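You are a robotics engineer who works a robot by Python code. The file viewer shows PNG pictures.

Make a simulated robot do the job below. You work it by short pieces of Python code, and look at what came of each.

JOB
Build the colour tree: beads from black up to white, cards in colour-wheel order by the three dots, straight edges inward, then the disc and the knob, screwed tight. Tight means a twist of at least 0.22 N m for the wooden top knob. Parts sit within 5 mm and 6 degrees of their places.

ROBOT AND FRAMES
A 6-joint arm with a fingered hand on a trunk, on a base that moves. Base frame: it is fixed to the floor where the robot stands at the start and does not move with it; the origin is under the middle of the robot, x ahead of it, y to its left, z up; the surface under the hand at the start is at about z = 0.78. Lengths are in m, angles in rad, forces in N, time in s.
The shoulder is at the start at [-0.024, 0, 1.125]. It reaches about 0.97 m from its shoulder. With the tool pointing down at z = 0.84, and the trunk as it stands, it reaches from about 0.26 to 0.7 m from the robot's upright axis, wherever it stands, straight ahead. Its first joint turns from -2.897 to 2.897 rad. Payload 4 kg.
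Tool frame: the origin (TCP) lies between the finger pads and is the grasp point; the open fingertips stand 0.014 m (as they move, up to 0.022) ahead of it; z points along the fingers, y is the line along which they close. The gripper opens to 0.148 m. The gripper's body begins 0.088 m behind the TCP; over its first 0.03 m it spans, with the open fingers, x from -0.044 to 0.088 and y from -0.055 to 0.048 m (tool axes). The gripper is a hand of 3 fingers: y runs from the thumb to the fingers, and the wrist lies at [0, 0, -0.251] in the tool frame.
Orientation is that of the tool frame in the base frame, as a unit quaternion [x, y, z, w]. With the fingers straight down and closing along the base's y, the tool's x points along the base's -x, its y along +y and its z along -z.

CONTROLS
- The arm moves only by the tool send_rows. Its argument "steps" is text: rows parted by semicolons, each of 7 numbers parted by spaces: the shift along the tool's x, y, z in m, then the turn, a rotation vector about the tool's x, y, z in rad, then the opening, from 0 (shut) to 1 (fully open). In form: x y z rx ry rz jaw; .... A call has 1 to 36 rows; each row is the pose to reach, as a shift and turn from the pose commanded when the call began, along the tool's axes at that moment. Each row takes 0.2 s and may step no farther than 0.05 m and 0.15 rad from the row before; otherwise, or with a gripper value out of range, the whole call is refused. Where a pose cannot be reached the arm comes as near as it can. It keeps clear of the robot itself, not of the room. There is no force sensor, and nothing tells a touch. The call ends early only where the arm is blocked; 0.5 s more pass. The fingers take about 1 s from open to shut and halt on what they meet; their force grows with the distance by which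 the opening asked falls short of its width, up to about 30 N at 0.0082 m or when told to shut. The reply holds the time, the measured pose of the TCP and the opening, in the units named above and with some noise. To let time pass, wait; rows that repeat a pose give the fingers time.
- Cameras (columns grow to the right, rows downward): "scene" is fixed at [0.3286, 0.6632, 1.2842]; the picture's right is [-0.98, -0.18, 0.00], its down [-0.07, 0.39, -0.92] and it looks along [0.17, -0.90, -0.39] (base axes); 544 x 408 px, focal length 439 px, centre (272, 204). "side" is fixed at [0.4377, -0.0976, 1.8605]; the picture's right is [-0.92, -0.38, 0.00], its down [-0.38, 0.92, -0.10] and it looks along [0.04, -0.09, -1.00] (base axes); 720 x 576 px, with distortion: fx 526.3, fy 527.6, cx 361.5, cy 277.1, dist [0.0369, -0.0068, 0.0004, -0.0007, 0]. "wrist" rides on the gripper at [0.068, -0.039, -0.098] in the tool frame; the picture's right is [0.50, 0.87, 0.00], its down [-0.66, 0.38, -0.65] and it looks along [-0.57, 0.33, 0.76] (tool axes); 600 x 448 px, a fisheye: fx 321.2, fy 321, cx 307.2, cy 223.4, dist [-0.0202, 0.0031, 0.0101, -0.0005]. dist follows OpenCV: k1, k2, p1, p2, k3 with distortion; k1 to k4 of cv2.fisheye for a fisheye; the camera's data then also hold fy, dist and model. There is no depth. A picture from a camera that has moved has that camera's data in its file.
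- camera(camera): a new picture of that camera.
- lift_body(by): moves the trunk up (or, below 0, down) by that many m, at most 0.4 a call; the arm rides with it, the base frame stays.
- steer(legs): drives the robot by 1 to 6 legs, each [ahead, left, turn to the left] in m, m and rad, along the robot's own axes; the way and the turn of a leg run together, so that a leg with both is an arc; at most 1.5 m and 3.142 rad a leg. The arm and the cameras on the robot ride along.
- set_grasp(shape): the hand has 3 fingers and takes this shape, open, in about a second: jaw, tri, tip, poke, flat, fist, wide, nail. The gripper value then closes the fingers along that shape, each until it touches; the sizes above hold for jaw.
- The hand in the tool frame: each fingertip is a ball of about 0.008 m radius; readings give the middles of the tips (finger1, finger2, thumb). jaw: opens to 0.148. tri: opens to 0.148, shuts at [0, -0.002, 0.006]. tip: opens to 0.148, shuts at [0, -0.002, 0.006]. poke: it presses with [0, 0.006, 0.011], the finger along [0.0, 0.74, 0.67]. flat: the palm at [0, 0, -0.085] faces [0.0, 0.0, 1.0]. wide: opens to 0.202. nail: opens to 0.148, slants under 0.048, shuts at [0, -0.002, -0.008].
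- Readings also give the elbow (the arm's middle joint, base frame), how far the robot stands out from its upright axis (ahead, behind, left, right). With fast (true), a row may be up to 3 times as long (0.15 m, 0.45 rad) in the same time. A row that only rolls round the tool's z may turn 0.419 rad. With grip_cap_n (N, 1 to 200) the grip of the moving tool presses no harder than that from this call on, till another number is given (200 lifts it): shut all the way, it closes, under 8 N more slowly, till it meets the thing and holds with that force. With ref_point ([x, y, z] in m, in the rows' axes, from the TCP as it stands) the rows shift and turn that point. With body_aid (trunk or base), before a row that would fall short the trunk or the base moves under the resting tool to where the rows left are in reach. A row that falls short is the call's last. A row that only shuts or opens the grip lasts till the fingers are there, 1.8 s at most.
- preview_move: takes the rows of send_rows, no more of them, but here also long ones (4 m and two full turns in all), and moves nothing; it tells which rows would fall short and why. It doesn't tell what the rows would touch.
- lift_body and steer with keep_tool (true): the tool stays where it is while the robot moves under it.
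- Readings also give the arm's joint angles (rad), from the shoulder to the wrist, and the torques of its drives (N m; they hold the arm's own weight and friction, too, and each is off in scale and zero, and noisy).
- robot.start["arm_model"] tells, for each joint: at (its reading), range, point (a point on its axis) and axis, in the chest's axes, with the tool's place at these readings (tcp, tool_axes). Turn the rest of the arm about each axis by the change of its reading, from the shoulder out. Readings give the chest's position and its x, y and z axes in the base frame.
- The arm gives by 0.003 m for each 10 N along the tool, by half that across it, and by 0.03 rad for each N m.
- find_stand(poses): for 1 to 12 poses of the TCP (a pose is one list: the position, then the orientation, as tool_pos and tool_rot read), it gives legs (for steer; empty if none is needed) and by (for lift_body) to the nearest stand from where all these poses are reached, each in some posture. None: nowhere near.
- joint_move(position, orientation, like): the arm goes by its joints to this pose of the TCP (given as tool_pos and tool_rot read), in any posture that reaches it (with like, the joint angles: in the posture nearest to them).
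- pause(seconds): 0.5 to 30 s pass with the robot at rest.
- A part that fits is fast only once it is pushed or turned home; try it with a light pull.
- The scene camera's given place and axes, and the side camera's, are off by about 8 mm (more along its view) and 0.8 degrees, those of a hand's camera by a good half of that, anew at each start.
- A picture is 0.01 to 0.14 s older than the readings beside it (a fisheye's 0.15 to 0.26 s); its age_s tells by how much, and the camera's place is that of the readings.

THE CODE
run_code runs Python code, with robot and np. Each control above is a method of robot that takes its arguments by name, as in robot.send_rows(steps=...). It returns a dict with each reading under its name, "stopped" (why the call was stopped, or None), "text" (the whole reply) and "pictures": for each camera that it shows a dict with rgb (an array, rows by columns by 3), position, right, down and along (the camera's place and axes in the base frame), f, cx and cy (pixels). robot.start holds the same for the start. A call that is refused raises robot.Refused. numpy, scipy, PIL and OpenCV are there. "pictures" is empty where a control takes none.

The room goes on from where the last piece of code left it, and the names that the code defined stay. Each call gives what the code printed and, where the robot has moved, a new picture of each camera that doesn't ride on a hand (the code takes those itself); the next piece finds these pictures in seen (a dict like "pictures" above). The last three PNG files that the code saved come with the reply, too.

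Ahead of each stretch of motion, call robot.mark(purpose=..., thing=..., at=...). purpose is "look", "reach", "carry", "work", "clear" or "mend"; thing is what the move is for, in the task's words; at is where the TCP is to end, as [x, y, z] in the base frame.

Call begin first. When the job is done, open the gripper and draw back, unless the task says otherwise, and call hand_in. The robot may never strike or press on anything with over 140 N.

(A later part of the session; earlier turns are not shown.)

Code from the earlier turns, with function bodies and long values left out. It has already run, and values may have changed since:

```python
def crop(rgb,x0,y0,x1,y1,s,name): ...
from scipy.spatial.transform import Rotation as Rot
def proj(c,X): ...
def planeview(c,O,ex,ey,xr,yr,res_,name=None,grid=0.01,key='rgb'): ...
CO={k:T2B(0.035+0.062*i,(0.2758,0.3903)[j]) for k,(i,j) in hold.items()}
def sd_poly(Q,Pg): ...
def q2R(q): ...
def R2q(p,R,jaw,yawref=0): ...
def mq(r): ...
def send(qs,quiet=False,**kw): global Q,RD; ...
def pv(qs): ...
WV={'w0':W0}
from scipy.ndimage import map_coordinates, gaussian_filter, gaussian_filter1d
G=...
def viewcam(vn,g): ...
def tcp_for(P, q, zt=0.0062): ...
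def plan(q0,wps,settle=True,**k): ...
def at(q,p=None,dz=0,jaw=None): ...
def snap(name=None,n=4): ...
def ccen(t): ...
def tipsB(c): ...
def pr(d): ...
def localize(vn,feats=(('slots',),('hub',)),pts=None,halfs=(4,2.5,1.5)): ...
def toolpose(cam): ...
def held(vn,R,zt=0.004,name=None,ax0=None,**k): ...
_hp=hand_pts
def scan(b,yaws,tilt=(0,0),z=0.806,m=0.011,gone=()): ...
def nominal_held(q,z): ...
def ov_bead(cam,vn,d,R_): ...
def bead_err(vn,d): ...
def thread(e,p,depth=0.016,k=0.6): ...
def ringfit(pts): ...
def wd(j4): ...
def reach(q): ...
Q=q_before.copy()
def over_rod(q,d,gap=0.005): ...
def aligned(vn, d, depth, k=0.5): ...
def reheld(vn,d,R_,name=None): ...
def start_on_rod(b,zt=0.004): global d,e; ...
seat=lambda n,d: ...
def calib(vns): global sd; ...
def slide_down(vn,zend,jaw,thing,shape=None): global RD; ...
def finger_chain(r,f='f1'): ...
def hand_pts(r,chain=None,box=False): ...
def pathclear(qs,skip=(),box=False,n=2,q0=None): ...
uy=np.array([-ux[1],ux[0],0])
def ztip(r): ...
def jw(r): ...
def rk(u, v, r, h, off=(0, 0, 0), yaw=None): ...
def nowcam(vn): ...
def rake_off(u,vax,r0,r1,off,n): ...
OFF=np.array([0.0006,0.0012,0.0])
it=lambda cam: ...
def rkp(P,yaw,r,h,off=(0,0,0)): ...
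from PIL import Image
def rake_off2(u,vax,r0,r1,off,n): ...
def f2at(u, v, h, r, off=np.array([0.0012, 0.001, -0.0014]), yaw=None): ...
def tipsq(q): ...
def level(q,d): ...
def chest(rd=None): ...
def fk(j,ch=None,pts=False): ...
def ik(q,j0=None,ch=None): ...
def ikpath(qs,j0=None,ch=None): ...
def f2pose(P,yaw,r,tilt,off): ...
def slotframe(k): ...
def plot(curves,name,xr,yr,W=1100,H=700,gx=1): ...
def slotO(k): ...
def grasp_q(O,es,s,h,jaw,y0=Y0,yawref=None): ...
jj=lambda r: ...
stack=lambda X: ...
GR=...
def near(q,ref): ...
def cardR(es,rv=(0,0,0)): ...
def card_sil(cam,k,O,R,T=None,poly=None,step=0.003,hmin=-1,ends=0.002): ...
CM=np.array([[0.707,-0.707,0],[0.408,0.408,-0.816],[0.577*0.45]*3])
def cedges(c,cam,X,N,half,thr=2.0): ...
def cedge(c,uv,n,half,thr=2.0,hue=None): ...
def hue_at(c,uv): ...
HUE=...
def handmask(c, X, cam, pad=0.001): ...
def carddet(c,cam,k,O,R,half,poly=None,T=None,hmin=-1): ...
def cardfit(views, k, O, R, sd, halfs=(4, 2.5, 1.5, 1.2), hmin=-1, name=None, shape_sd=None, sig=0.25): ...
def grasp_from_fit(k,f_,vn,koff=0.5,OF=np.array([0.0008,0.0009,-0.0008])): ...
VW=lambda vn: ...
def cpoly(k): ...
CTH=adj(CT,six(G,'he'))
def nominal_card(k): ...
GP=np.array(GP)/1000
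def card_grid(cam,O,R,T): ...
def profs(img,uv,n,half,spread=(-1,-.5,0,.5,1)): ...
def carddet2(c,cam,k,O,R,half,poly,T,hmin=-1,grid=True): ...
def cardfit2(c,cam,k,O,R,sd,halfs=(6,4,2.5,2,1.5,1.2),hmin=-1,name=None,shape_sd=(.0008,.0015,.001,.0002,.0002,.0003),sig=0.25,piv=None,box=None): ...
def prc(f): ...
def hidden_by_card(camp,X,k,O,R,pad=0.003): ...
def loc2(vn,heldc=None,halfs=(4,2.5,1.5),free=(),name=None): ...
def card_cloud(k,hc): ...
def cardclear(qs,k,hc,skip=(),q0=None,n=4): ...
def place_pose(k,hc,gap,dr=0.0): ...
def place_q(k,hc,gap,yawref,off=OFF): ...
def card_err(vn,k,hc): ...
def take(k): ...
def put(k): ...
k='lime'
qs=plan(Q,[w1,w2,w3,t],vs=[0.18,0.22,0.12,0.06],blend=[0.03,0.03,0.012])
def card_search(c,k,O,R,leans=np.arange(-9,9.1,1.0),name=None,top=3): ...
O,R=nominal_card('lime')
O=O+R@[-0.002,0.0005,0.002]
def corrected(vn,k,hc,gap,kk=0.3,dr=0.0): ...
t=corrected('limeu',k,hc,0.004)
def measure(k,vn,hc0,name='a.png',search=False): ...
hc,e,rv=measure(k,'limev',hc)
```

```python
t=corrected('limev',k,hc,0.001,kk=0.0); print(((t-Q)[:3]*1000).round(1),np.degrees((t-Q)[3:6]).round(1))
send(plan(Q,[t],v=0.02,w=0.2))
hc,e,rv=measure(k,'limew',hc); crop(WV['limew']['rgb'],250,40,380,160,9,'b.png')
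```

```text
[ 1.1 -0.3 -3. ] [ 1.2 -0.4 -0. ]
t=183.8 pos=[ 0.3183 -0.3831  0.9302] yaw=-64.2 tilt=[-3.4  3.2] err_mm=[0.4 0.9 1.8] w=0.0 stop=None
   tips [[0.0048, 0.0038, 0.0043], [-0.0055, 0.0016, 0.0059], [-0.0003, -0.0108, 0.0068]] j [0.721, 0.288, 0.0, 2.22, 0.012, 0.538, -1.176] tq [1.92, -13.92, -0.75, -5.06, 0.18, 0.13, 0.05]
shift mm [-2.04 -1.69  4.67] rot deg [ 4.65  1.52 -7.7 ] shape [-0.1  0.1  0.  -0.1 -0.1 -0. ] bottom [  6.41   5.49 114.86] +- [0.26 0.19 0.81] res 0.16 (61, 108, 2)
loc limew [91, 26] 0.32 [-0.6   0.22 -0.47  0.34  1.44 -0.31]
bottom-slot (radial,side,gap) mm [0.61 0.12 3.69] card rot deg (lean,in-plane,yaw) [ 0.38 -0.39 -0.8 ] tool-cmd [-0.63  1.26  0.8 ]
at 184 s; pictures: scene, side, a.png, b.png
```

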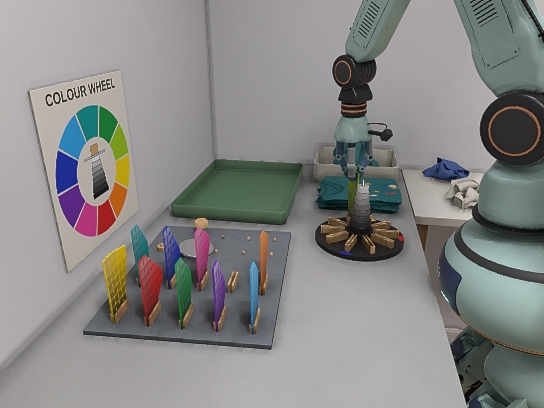

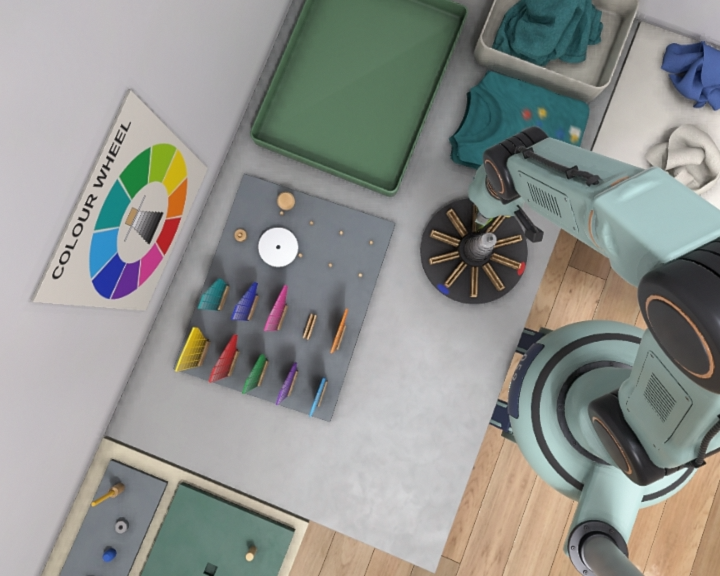

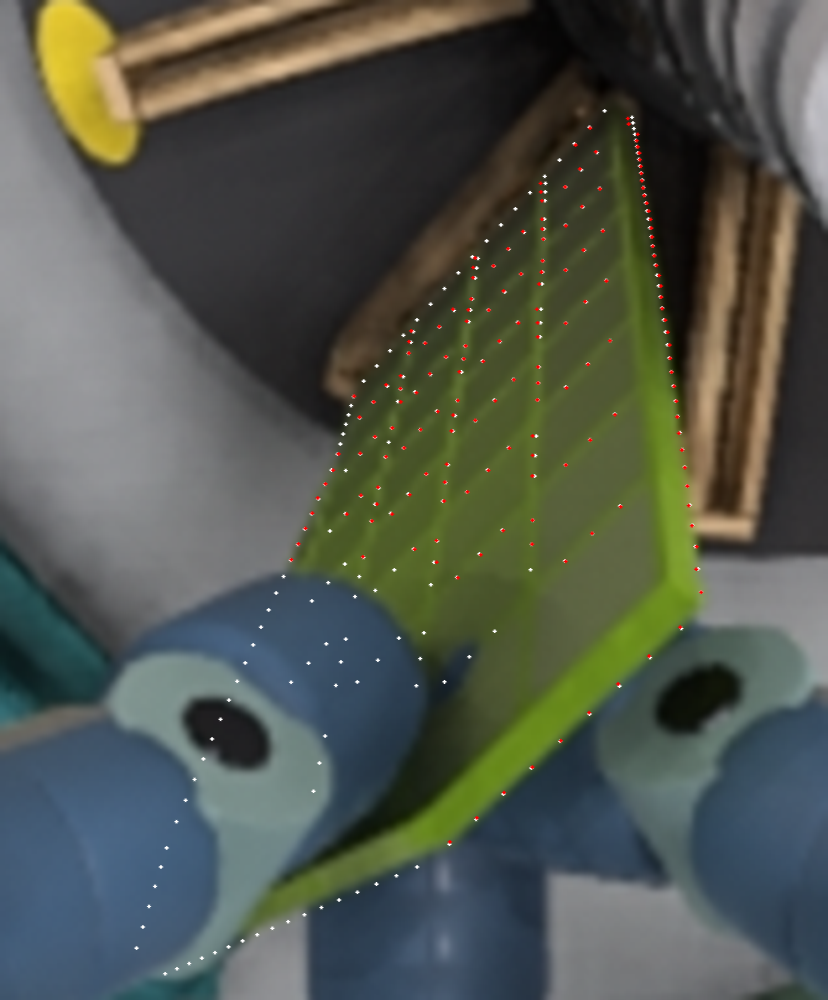

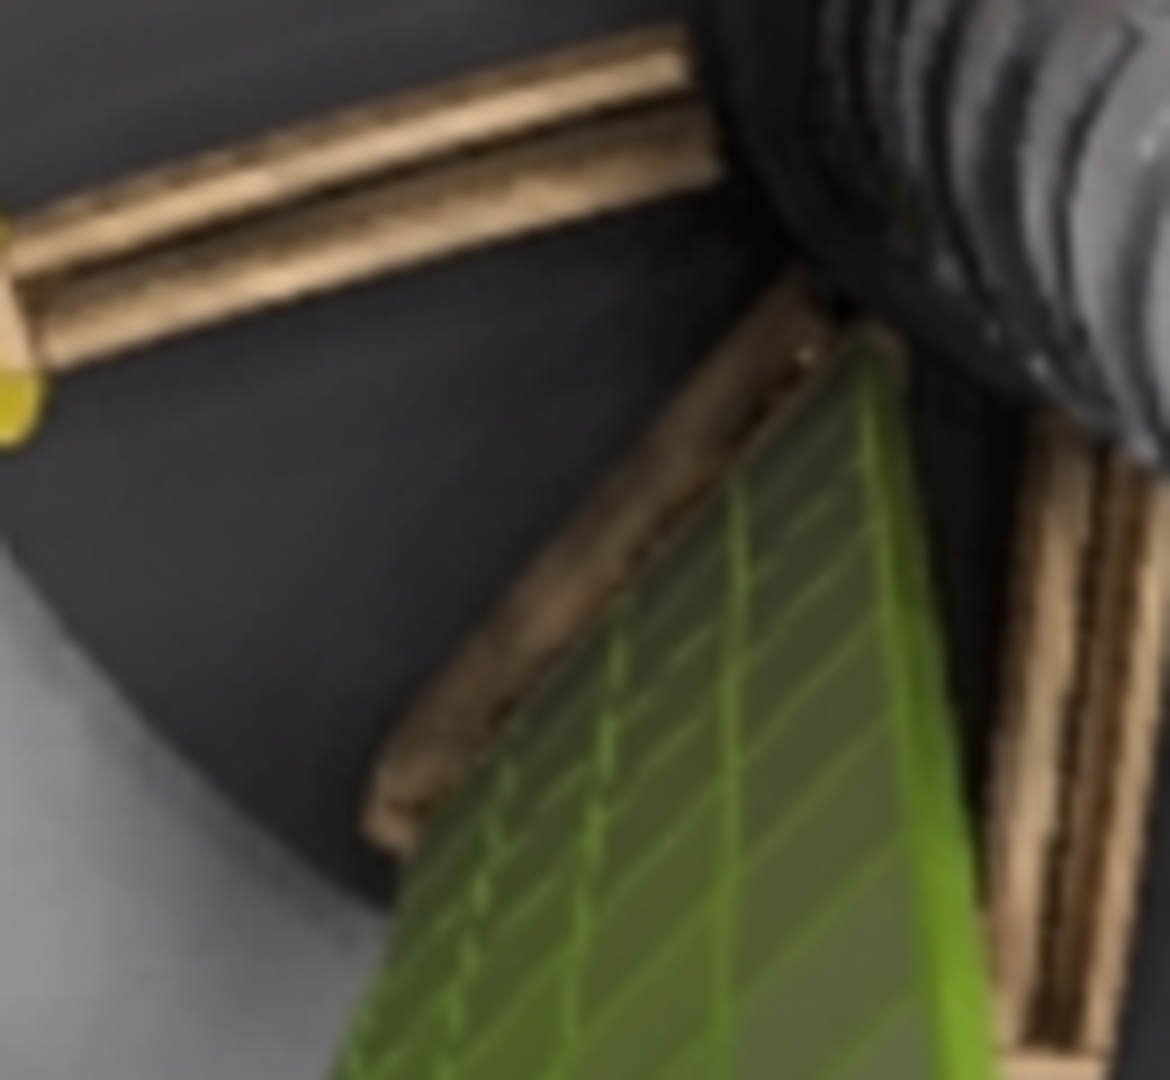

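```python
def handmask(c,X,cam,pad=0.001):
    p,R=toolpose(cam); tips=np.array(c['rd']['fingertips']); r=np.hypot(tips[:,0],tips[:,1]).mean(); Pn,Rr,L=_hp(r,None,False); m=(L!='palm')&(L!='cam')
    if r<0.014 and cam is CTH: m=(L=='th')
    S=p+Pn[m]@R.T-cam['position']; Dv=X-cam['position']; dist=np.linalg.norm(Dv,axis=1); u=Dv/dist[:,None]; t=u@S.T
    d2=(S**2).sum(1)[None]-t**2; return ((d2<(0.0095+pad)**2)&(t<dist[:,None]+(0.004 if r>=0.014 else -0.002))).any(1)
O0,R0=nominal_card('lime'); piv=np.array([GR['lime'][0],0,GR['lime'][1]])
def rel(f): f['x'][:3]=R0.T@(f['O']+f['R']@piv-O0-R0@piv); f['x'][3:6]=Rot.from_matrix(R0.T@f['R']).as_rotvec(); return f
f=cardfit2(WV['limeg'],CTH,'lime',O0,R0,[.003,.002,.003,.04,.02,.03],hmin=0.02); prc(rel(f))
f=cardfit2(WV['limel'],CTH,'lime',O0,R0,[.003,.002,.003,.04,.02,.03]); prc(rel(f))
for vn in ('limeu','limev','limew'):
    R1=R0@Rot.from_rotvec(np.radians([4.2,1.6,-6])).as_matrix(); O1=O0+R0@(piv+[-0.0013,-0.0003,0.002])-R1@piv
    f=cardfit2(WV[vn],CTH,'lime',O1,R1,[.002,.001,.002,.02,.015,.03],halfs=(3,2.5,2,1.5,1.2),name='a.png'); prc(rel(f)); card_err(vn,'lime',f)
```

```text
shift mm [-1.23  0.02  0.77] rot deg [-0.17 -0.39  0.13] shape [-0.2 -0.  -0.1  0.2 -0.  -0.3] bottom [  2.45  -2.83 119.24] +- [0.26 0.19 0.74] res 0.09 (70, 90, 0)
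shift mm [-1.73  0.76  1.54] rot deg [0.37 0.58 0.5 ] shape [ 0.  -0.1 -0.3  0.1 -0.1 -0.3] bottom [  4.89  -1.02 118.43] +- [0.24 0.17 0.72] res 0.16 (99, 113, 18)
shift mm [-1.22 -0.53  2.16] rot deg [ 4.22  1.62 -5.7 ] shape [-0.3  0.  -0.8  0.1 -0.  -0.3] bottom [  6.01   5.69 117.43] +- [0.24 0.17 0.7 ] res 0.19 (74, 114, 5)
bottom-slot (radial,side,gap) mm [-1.    5.83  6.4 ] card rot deg (lean,in-plane,yaw) [ 3.8   0.81 -6.47] tool-cmd [-0.4   1.41  0.94]
shift mm [-1.41 -0.89  2.77] rot deg [ 4.28  1.63 -6.73] shape [-0.3 -0.1 -1.1  0.1 -0.  -0.2] bottom [  6.14   5.53 116.8 ] +- [0.25 0.17 0.7 ] res 0.2 (67, 110, 9)
bottom-slot (radial,side,gap) mm [-1.28 -0.56  3.9 ] card rot deg (lean,in-plane,yaw) [ 0.15  0.32 -1.2 ] tool-cmd [-0.82  1.59 -0.05]
shift mm [-1.35 -0.57  1.78] rot deg [ 3.63  2.65 -6.82] shape [-0.5  0.4 -0.2  0.1 -0.1 -0.2] bottom [  8.15   4.68 117.77] +- [0.26 0.19 0.7 ] res 0.21 (78, 70, 13)
bottom-slot (radial,side,gap) mm [-0.92 -1.11  0.8 ] card rot deg (lean,in-plane,yaw) [-0.72  0.71  0.03] tool-cmd [-0.63  1.26  0.8 ]
at 184 s; pictures: a.png
```

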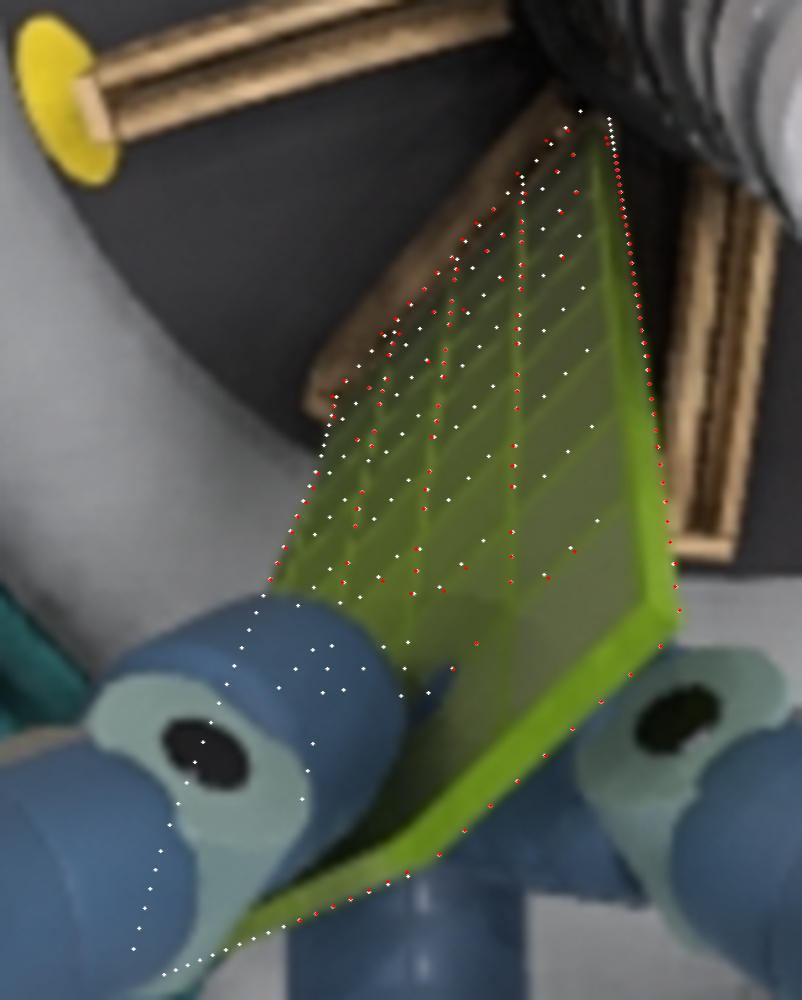

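```python
def carddet2(c,cam,k,O,R,half,poly,T,hmin=-1,grid=True):
    e,n,ok=carddet(c,cam,k,O,R,half,poly,T,hmin); X,N,Tg,I=card_sil(cam,k,O,R,T,poly)
    if half>1.6: ok&=(I>1)
    Xg,Tg=card_grid(cam,O,R,T); ug=proj(cam,Xg); tg=proj(cam,Xg+Tg*1e-4)-ug; tg/=np.linalg.norm(tg,axis=1)[:,None]; ng=np.c_[-tg[:,1],tg[:,0]]
    hg=min(half,1.8); ts,pr=profs(c['cc'][...,:2]@HUE[k],ug,ng,hg); D=-gaussian_filter1d(pr,4,axis=1,order=2)*64
    ts2,pl=profs(c['cc'][...,2],ug,ng,hg); DL=-gaussian_filter1d(pl,4,axis=1,order=2)*64
    j0=np.where(np.abs(ts)<=hg,D,-9).argmax(1); sgn=np.sign(DL[np.arange(len(j0)),j0]); sgn[GP[:,1]<0.034]=1; D=D+2*DL*sgn[:,None]
    s2=np.where((np.abs(ts)<=hg)&(D>=np.roll(D,1,1))&(D>=np.roll(D,-1,1)),D,-1); i=s2.argmax(1); st=s2[np.arange(len(i)),i]
    okg=(st>1.2)&~handmask(c,Xg,cam,0.002)&(GP[:,1]>hmin+0.002)&(half<3.2)&grid&(sd_poly(GP,poly)<-0.003)
    return np.vstack([e,ug+ng*ts[i][:,None]]),np.vstack([n,ng]),np.r_[ok,okg]
def score(f): return sum(f['n'][:2])/(1+(f['res']/0.25)**2)
def refit(c,k,O,R,name=None,starts=((0,0,0),(0.7,0,0),(-0.7,0,0),(0,0.7,0),(0,-0.7,0)),hmin=-1):
    piv=np.array([GR[k][0],0,GR[k][1]]); fs=[]; sd=[.0015,.0007,.001,.02,.015,.03]
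    for s in starts:
        R2=R@Rot.from_rotvec(np.radians(s)).as_matrix(); fs.append(cardfit2(c,CTH,k,O+R@piv-R2@piv,R2,sd,halfs=(3.1,2.5,2,1.5,1.2),hmin=hmin))
    f=max(fs,key=score); f=cardfit2(c,CTH,k,f['O'],f['R'],sd,halfs=(1.5,1.2),name=name,hmin=hmin); O0,R0=nominal_card(k)
    f['x'][:3]=R0.T@(f['O']+f['R']@piv-O0-R0@piv); f['x'][3:6]=Rot.from_matrix(R0.T@f['R']).as_rotvec(); f['scores']=[round(score(x)) for x in fs]; return f
for vn in ('limeu','limev','limew'):
    f=refit(WV[vn],'lime',O1,R1,name='a.png'); prc(f); print(f['scores']); card_err(vn,'lime',f)
```

```text
shift mm [-1.24 -0.56  2.23] rot deg [ 4.22  1.63 -5.69] shape [-0.3  0.  -0.9  0.1 -0.  -0.3] bottom [  6.05   5.67 117.35] +- [0.21 0.14 0.58] res 0.17 (86, 115, 12)
[130, 129, 130, 130, 129]
bottom-slot (radial,side,gap) mm [-1.04  5.81  6.47] card rot deg (lean,in-plane,yaw) [ 3.8   0.82 -6.46] tool-cmd [-0.4   1.41  0.94]
shift mm [-1.39 -0.86  2.7 ] rot deg [ 4.3   1.6  -6.74] shape [-0.2 -0.1 -0.9  0.1 -0.  -0.2] bottom [  6.05   5.59 116.87] +- [0.22 0.15 0.58] res 0.2 (70, 112, 6)
[113, 110, 114, 115, 110]
bottom-slot (radial,side,gap) mm [-1.2  -0.5   3.83] card rot deg (lean,in-plane,yaw) [ 0.17  0.29 -1.21] tool-cmd [-0.82  1.59 -0.05]
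shift mm [-1.29 -0.98  2.82] rot deg [ 4.51  1.63 -7.85] shape [-0.4  0.1 -1.   0.1 -0.  -0.2] bottom [  5.89   5.95 116.72] +- [0.2  0.15 0.56] res 0.17 (79, 115, 9)
[123, 123, 122, 122, 122]
bottom-slot (radial,side,gap) mm [1.14 0.5  1.81] card rot deg (lean,in-plane,yaw) [ 0.23 -0.29 -0.95] tool-cmd [-0.63  1.26  0.8 ]
at 184 s; pictures: a.png
```

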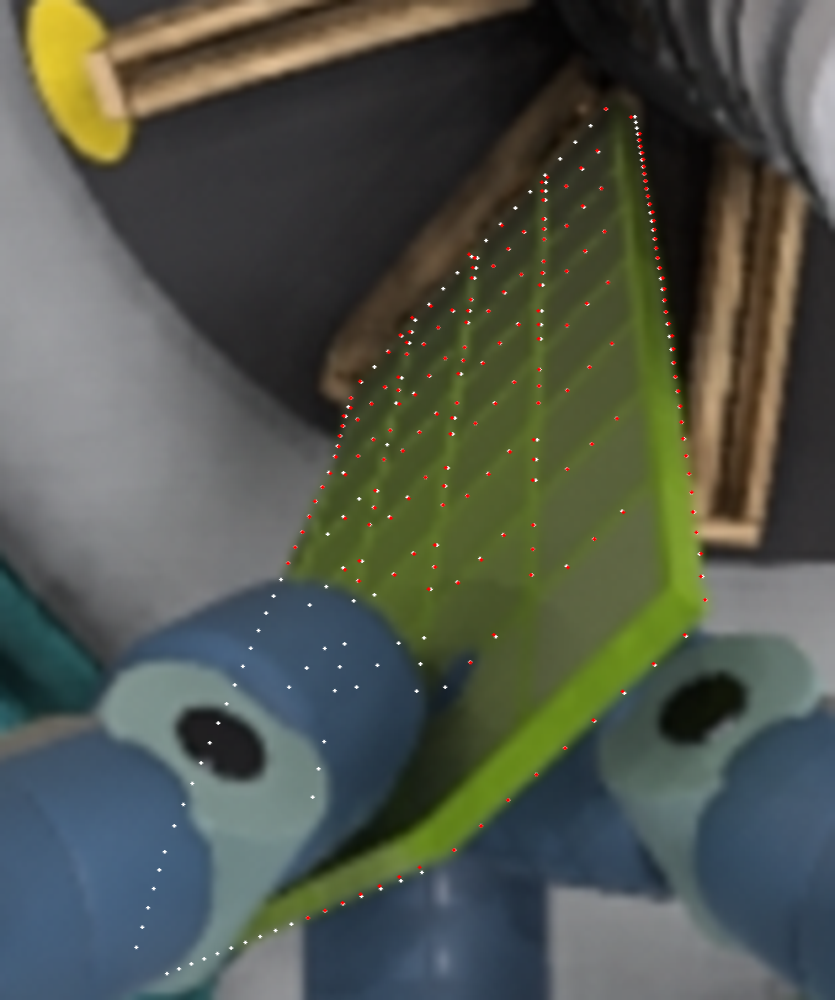

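```python
import time
def measure(k,vn,hc0,name='a.png',search=False):
    robot.camera(camera='wrist'); robot.camera(camera='wrist'); snap(vn); c=WV[vn]
    hc=None if search else refit(c,k,hc0['O'],hc0['R'],name=name)
    if hc is None or hc['res']>0.24 or hc['n'][1]<90:
        hc=card_search(c,k,hc0['O'],hc0['R']); hc=refit(c,k,hc['O'],hc['R'],name=name,starts=((0,0,0),))
    prc(hc); loc2(vn,(k,hc)); return (hc,*card_err(vn,k,hc))
hc,e,rv=measure(k,'limex',f)
```

```text
shift mm [-1.45 -1.12  3.16] rot deg [ 4.56  1.59 -7.82] shape [-0.5  0.1 -1.1  0.1 -0.  -0.2] bottom [  5.96   5.9  116.37] +- [0.2  0.15 0.56] res 0.19 (79, 116, 9)
loc limex [91, 26] 0.21 [-0.6   0.22 -0.47  0.36  1.45 -0.35]
bottom-slot (radial,side,gap) mm [1.06 0.47 2.15] card rot deg (lean,in-plane,yaw) [ 0.29 -0.32 -0.92] tool-cmd [-0.63  1.26  0.8 ]
at 184 s; pictures: a.png
```

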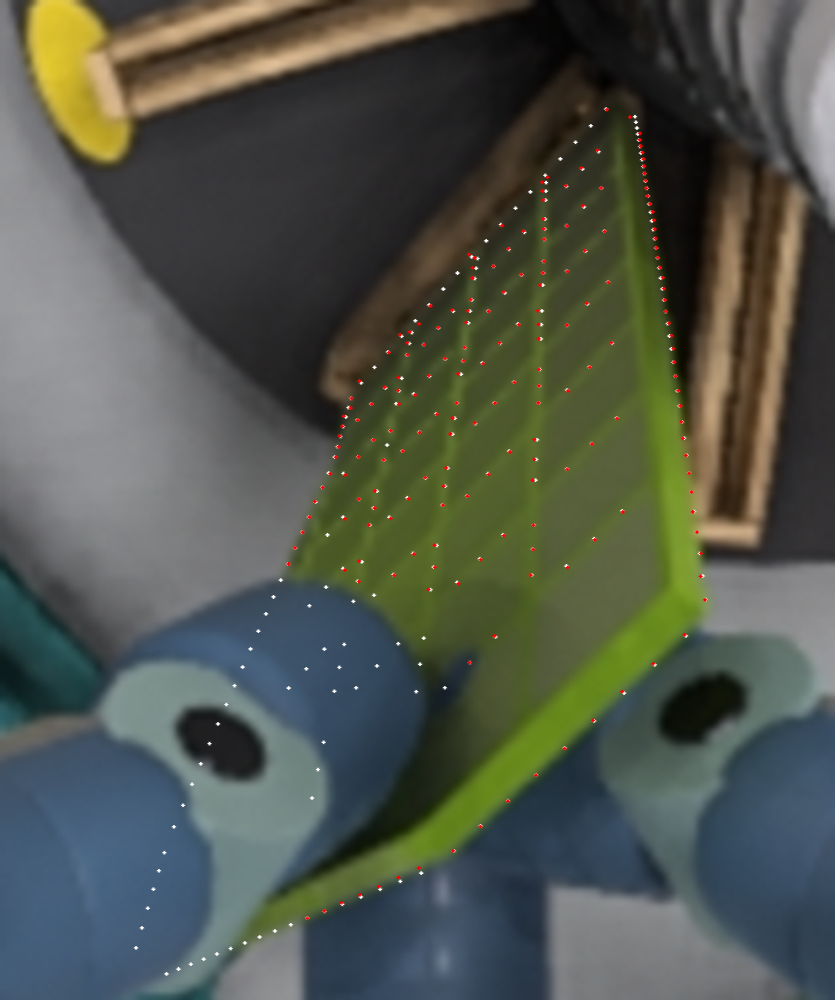

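```python
cur=[]; rs=np.arange(80,100,0.1)
for vn,kk in (('b7w',3),('b7v',3),('b6w',4),('b1w',5),('b8w',5),('b7w',2),('b7w',4),('b6v',5)):
    cam=viewcam(vn,G); O,er,n=slotframe(kk); ys=np.linspace(-0.0006,0.0006,3)
    X=O+rs[None,:,None]*1e-3*er+ys[:,None,None]*n; uv=proj(cam,X.reshape(-1,3))
    if uv[:,1].min()<0: continue
    pr_=map_coordinates(WV[vn]['rgbf'][...,0],[uv[:,1],uv[:,0]],order=3,mode='nearest').reshape(len(ys),-1).mean(0)
    D=cam['position']-O-er*0.091; cur.append((rs,pr_,f'{vn} k{kk} slope {D@er/D[2]:.3f} side {D@n/D[2]:.3f}'))
plot(cur,'a.png',(80,100),(0,255))
ims=[]
for vn,kk in (('b7w',2),('b7w',4),('b6w',7),('b6w',2),('limeu',6),('b2r',5)):
    O,er,n=slotframe(kk); ims.append(planeview(viewcam(vn,G)|{'rgb':WV[vn]['rgb']},O,er,n,(0.075,0.100),(-0.010,0.010),0.00006,grid=0.005))
Image.fromarray(np.vstack([np.hstack(ims[:3]),np.hstack(ims[3:])])).save('b.png')
```

```text
at 184 s; pictures: a.png, b.png
```

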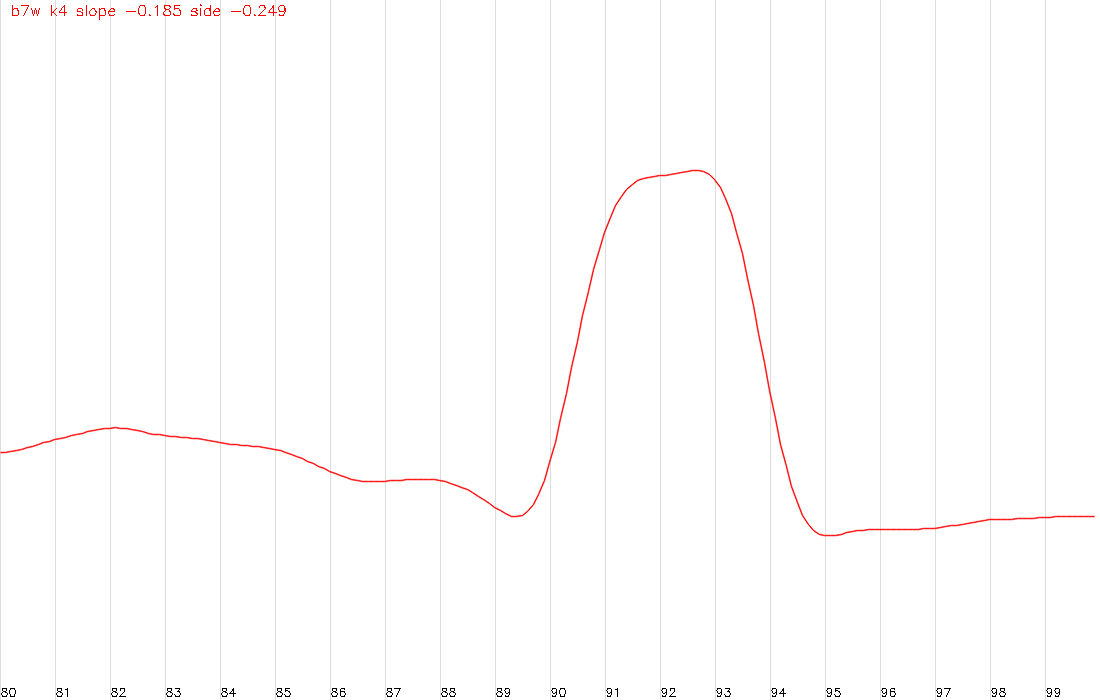

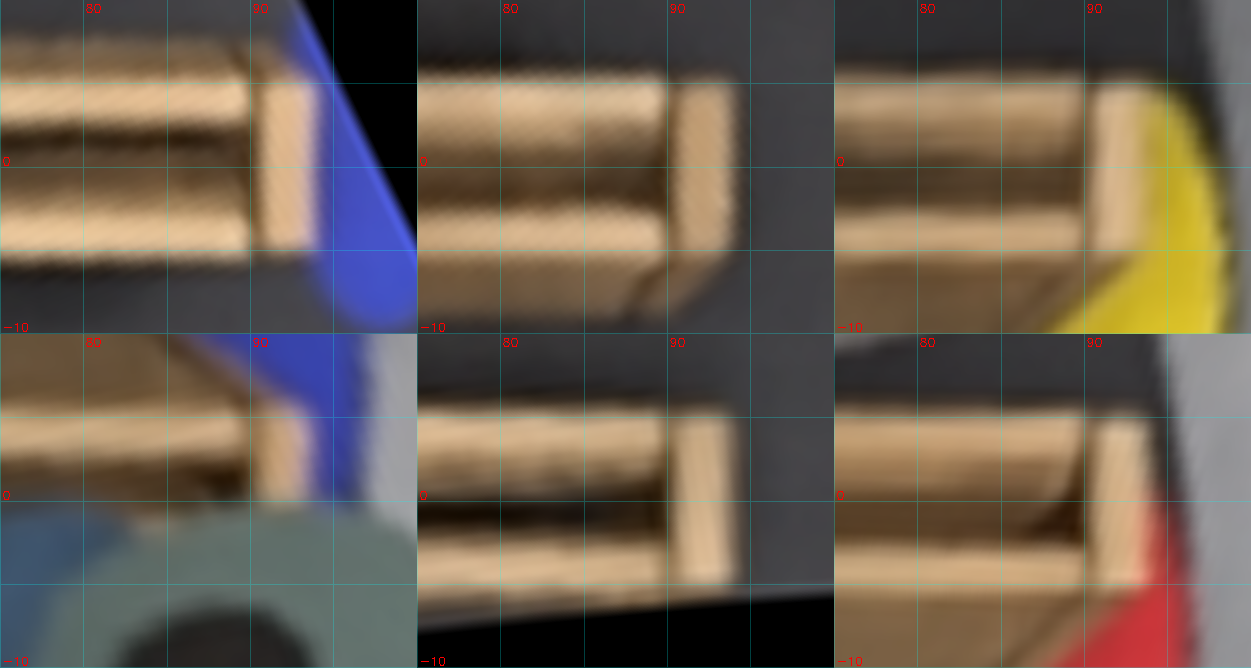

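```python
def nudge(e,rv,k,hc,vn,dz,gain=1.0,yaw_extra=0.0,rot=(0,0,1)):
    # shift the card's foot by -e (radial, side), turn only about the vertical through the foot, lower by dz
    O,er=slotO(k); Rs=cardR(er); Q0=WV[vn]['Q']; R0=q2R(Q0); b=Q0[:3]+R0@(hc['O']+hc['R']@[0.028,0,0])
    dR=Rot.from_rotvec(Rs@(-rv*np.array(rot)+[0,0,yaw_extra])).as_matrix(); p=b+dR@(Q0[:3]-b)-gain*Rs@[e[0],e[1],0]+[0,0,-dz]
    return R2q(p,dR@R0,Q0[6],Q0[3])
a=nudge(e,rv,k,hc,'limex',0.001,yaw_extra=np.radians(0.4)); b=at(a,dz=-0.006)
send([(Q+a)/2,a,at(a,dz=-0.0015),at(a,dz=-0.0035),at(a,dz=-0.0058),b])
hc,e,rv=measure(k,'limey',hc); crop(WV['limey']['rgb'],250,40,380,160,9,'b.png')
```

```text
t=185.5 pos=[ 0.3167 -0.3811  0.9216] yaw=-63.0 tilt=[-3.5  3.1] err_mm=[-0.5  2.   0.2] w=0.0 stop=None
   tips [[0.0048, 0.0038, 0.0043], [-0.0055, 0.0016, 0.0059], [-0.0003, -0.0108, 0.0068]] j [0.717, 0.304, 0.0, 2.229, 0.012, 0.511, -1.196] tq [1.71, -14.14, -0.98, -5.22, 0.18, 0.07, 0.1]
shift mm [-1.57 -1.28  3.52] rot deg [ 4.6   1.67 -8.26] shape [-0.5 -0.  -1.3  0.   0.  -0.2] bottom [  6.2    5.86 116.  ] +- [0.21 0.15 0.56] res 0.19 (68, 116, 3)
loc limey [82, 28] 0.19 [-0.4  -0.62 -0.43 -1.09  0.89 -1.43]
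bottom-slot (radial,side,gap) mm [-0.52 -0.3  -5.51] card rot deg (lean,in-plane,yaw) [ 0.41 -0.31 -0.08] tool-cmd [-1.14  1.49 -0.22]
at 185 s; pictures: scene, side, a.png, b.png
```

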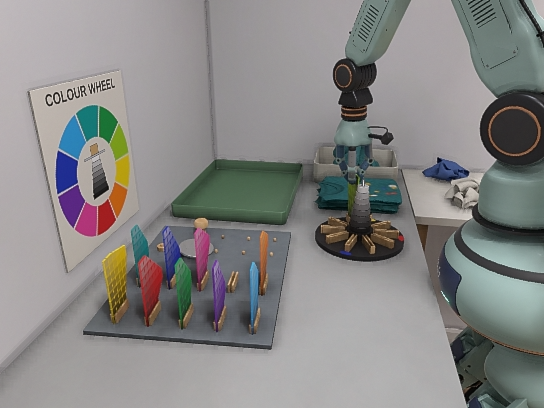

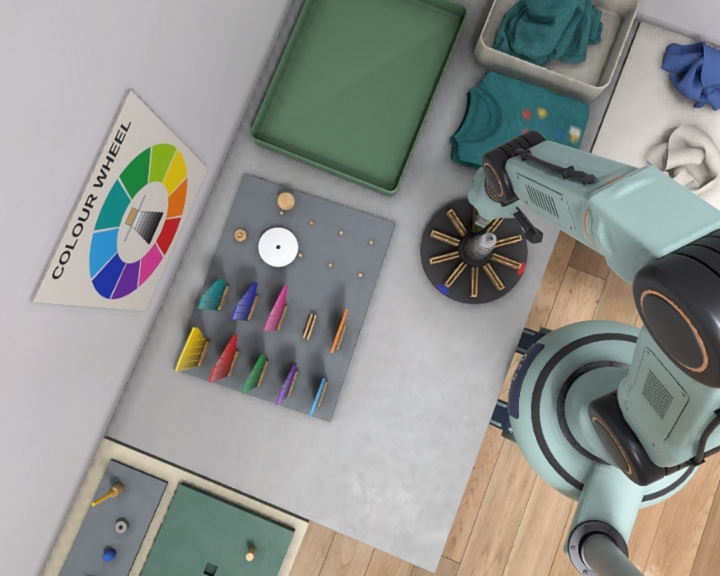

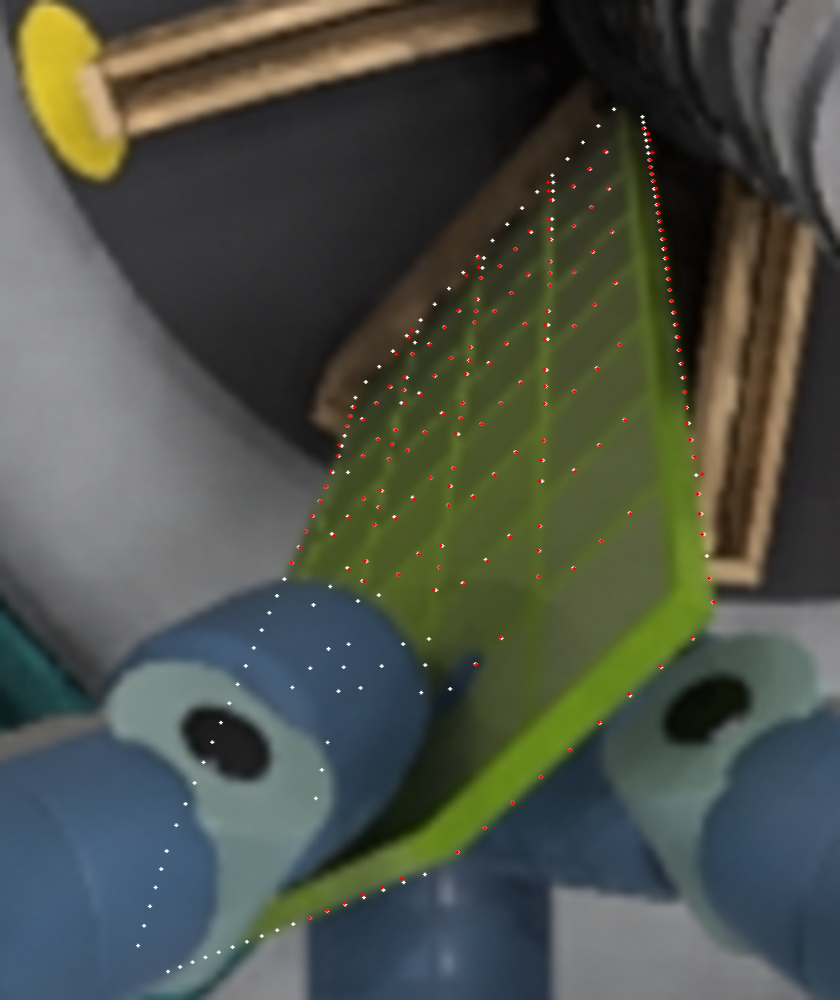

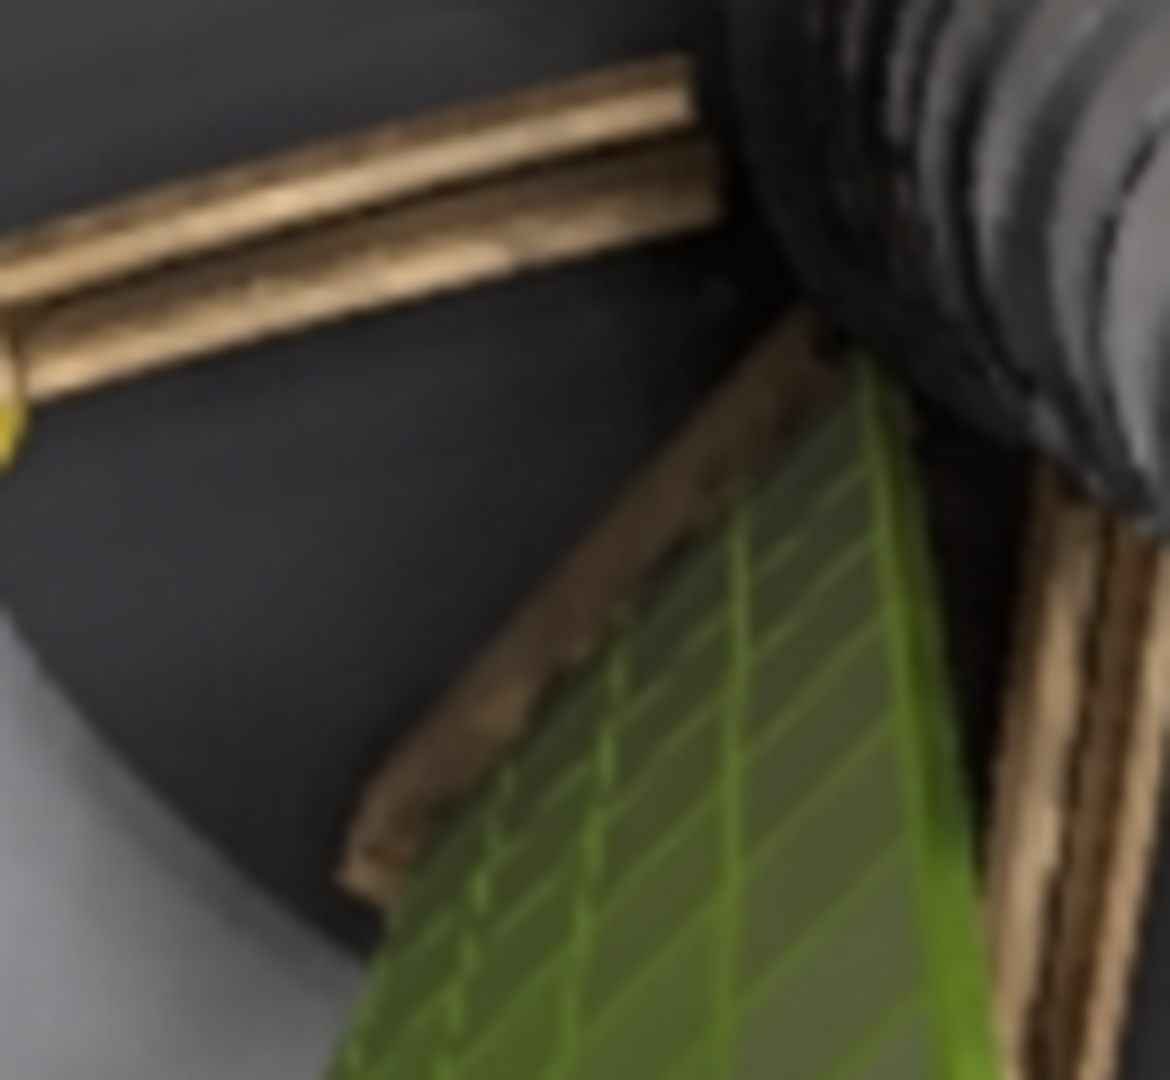

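```python
a=nudge(e,rv,k,hc,'limey',0.013,gain=0.7,rot=(0,0,0))
send(plan(Q,[a],v=0.025))
hc=refit(snap('limez'),k,hc['O'],hc['R'],name='a.png',hmin=0.019); prc(hc); loc2('limez',(k,hc)); e,rv=card_err('limez',k,hc)
```

```text
t=186.8 pos=[ 0.3182 -0.3815  0.9107] yaw=-63.0 tilt=[-3.5  3.1] err_mm=[0.7 1.9 2.3] w=0.0 stop=None
   tips [[0.0048, 0.0038, 0.0043], [-0.0055, 0.0016, 0.0059], [-0.0003, -0.0108, 0.0068]] j [0.714, 0.332, 0.0, 2.231, 0.01, 0.478, -1.192] tq [1.74, -12.96, -0.78, -3.97, 0.23, 0.07, 0.03]
shift mm [-1.47 -1.32  3.73] rot deg [ 4.49  1.89 -8.55] shape [-0.4 -0.  -1.2  0.   0.  -0.2] bottom [  6.52   5.64 115.78] +- [0.22 0.16 0.56] res 0.19 (58, 93, 0)
loc limez [80, 25] 0.19 [-0.67 -0.31 -0.55 -0.66  1.51 -0.46]
bottom-slot (radial,side,gap) mm [ -0.3    0.11 -16.72] card rot deg (lean,in-plane,yaw) [ 0.2  -0.13 -0.36] tool-cmd [-0.52  1.58  1.34]
at 187 s; pictures: scene, side, a.png
```

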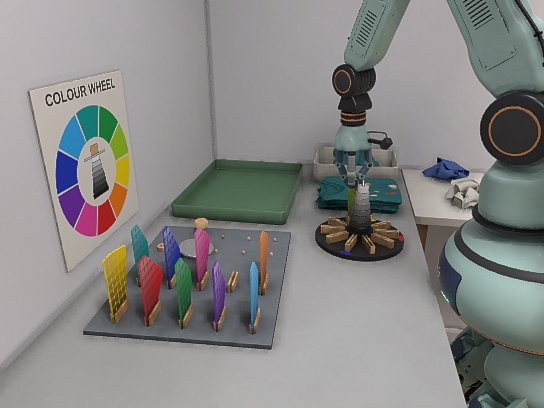

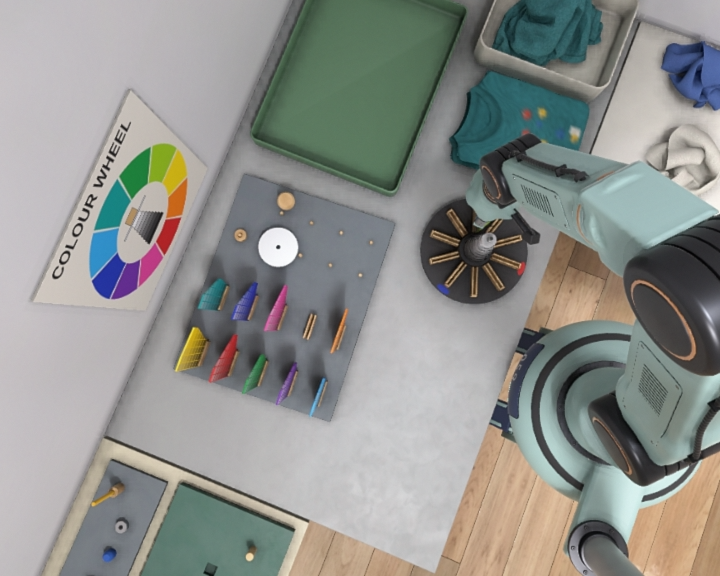

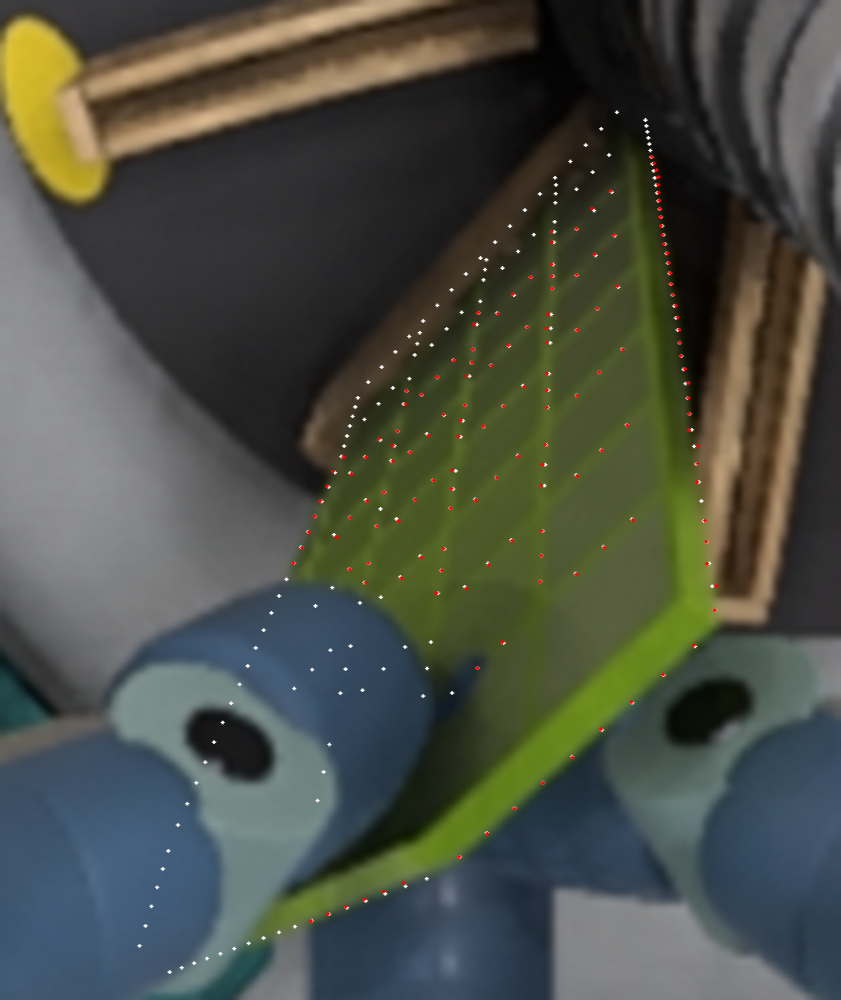

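```python
robot.mark(purpose='work',thing='lime card, pressed home',at=[0.318,-0.382,0.909])
send(plan(Q,[at(Q,dz=-0.002)],v=0.01))
hc=refit(snap('limez2'),k,hc['O'],hc['R'],name='a.png',hmin=0.019); prc(hc); loc2('limez2',(k,hc)); e,rv=card_err('limez2',k,hc)
```

```text
t=187.9 pos=[ 0.3184 -0.3814  0.9103] yaw=-63.0 tilt=[-3.6  3.1] err_mm=[0.9 2.  3.9] w=0.0 stop=None
   tips [[0.0049, 0.0042, 0.0037], [-0.0055, 0.0016, 0.0059], [-0.0003, -0.0108, 0.0068]] j [0.714, 0.333, 0.0, 2.231, 0.009, 0.476, -1.189] tq [1.5, -11.6, -0.78, -3.46, 0.27, 0.05, 0.13]
shift mm [-1.43 -1.31  4.05] rot deg [ 4.33  1.98 -8.59] shape [-0.4  0.1 -1.1  0.1 -0.  -0.2] bottom [  6.67   5.35 115.48] +- [0.21 0.16 0.55] res 0.18 (59, 92, 0)
loc limez2 [79, 25] 0.33 [-0.55 -0.3  -0.61 -0.62  1.27 -0.68]
bottom-slot (radial,side,gap) mm [ -0.26   0.14 -16.85] card rot deg (lean,in-plane,yaw) [-0.   -0.13 -0.42] tool-cmd [-0.15  1.69  2.89]
at 188 s; pictures: scene, side, a.png
```

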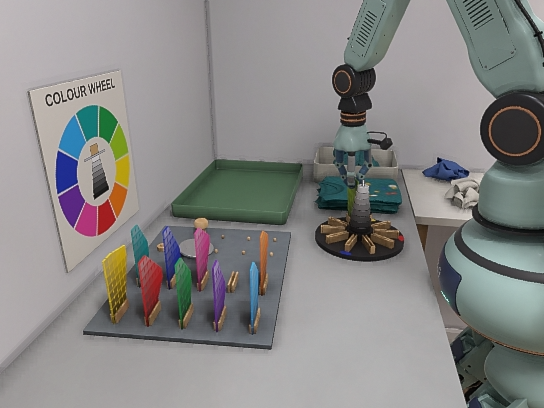

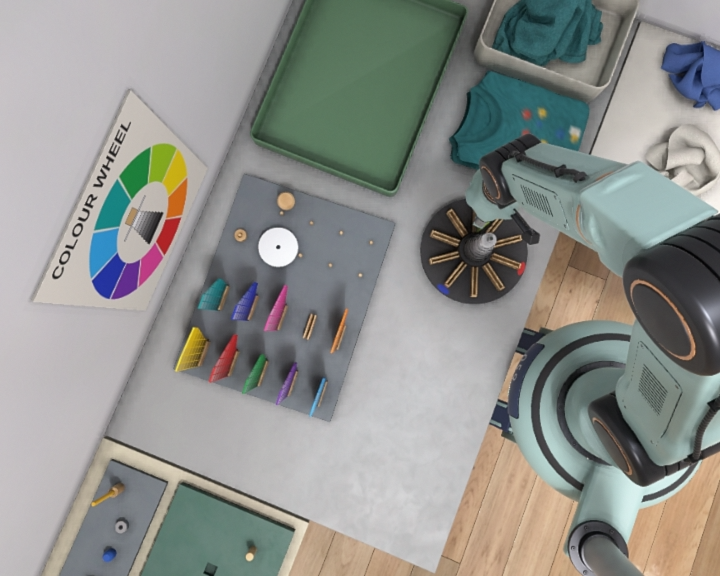

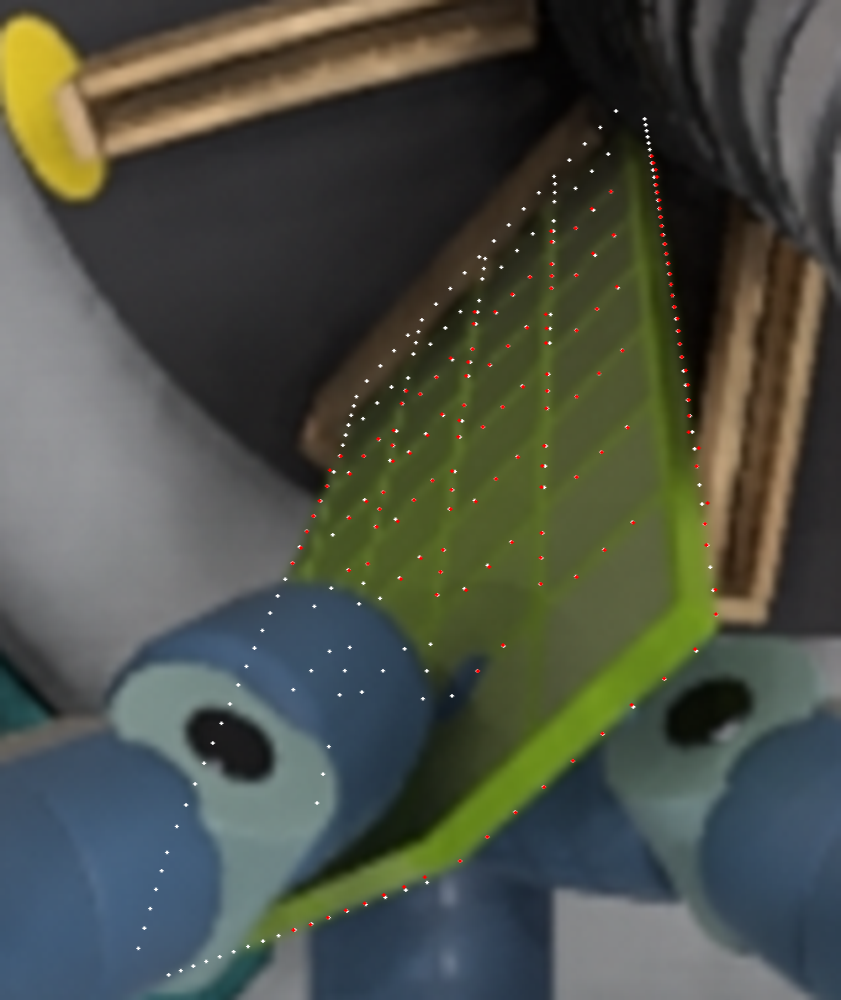

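```python
ZF=0.7935
def release(k,r=0.020,side=0.003,dz=0.001):
    robot.mark(purpose='clear',thing=k+' card',at=(Q[:3]+[0,0,0.045]).round(3).tolist())
    n=cardR(slotO(k)[1])[:,1]; a=at(Q,Q[:3]+[0,0,dz]); a[6]=jj(r); b=at(a,a[:3]+n*side)
    put(k); return np.array([at(a,(a[:3]+b[:3])/2),b])
def to_card(k,pre,zt=0.962,lean_=None):
    q0=pre[-1]; off=np.array([0.0008,0.0009,-0.0008]); g=grasp_q(CO[k],-uy,*GR[k],jj(0.027),y0=-0.0045)
    if lean_ is not None:
        P_=g[:3]+q2R(g)[:,2]*0.006; g[4:6]=np.radians(lean_); g[:3]=tcp_for(P_,g,0.006)
    g[:3]-=off
    hv=at(g,dz=0.016); dv=g[:2]-q0[:2]; dv/=np.linalg.norm(dv); hi=at(g,[*(g[:2]-dv*0.012),zt]); up=at(q0,dz=zt+0.004-q0[2])
    return plan(q0,[up,hi,hv],vs=[0.14,0.22,0.1],blend=[0.02,0.02]),g
def go(pre,qs,thing,at_,purpose='reach'):
    n=int(np.argmax(qs[:,2]>pre[-1][2]+0.025))
    send(pre,quiet=True); robot.mark(purpose=purpose,thing=thing,at=np.round(at_,3).tolist()); send(qs)
def look_card(k):
    vn=k+'h'; snap(vn); c=WV[vn]; cam=nowcam(vn); g0=GR[k]
    f=cardfit2(c,cam,k,CO[k],cardR(-uy),[.002,.002,.0012,.008,.003,.012],halfs=(6,4,3.1,2,1.5,1.2),hmin=0.02,name='a.png',shape_sd=(.0015,.003,.002,.0002,.0002,.0003),piv=(0.028,0,0)); prc(f); return f
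pre=release('lime'); qs,g=to_card('green',pre)
pc=pathclear(np.vstack([pre,qs]),skip=['T_lime','green']); print(pc,pathclear(qs,q0=pre[-1]),pv(np.vstack([pre,qs])))
assert pc[0][0]>4
go(pre,qs,'green card',g[:3]); k='green'; f_=look_card(k)
```

```text
[(11.1, 'stack', 'f1'), (17.4, 'rod', 'f1'), (26.7, 'purple', 'th'), (31.2, 'orange', 'th')] [(1.3, 'T_lime', 'th'), (6.7, 'green', 'f1'), (12.8, 'stack', 'f1'), (25.6, 'rod', 'f1')] every row is in reach
t=192.9 pos=[0.6031 0.0711 0.9274] yaw=-86.2 tilt=[-0.3  0.2] err_mm=[ 3.1 -1.2 -1.9] w=0.037 stop=None
   tips [[0.0228, 0.0136, 0.006], [-0.023, 0.0132, 0.0051], [0.0006, -0.0268, 0.0055]] j [-0.333, 0.686, 0.0, 1.405, -0.059, 0.93, 0.3] tq [-0.37, -21.92, -0.71, -7.17, 0.24, 0.04, 0.05]
shift mm [ 2.3   0.7  -0.86] rot deg [ 0.1  -0.32 -0.38] shape [-0.3  0.1 -0.3  0.2 -0.  -0.4] bottom [597.89  60.68 788.64] +- [0.34 0.18 0.79] res 0.21 (68, 91, 0)
at 193 s; pictures: scene, side, a.png
```

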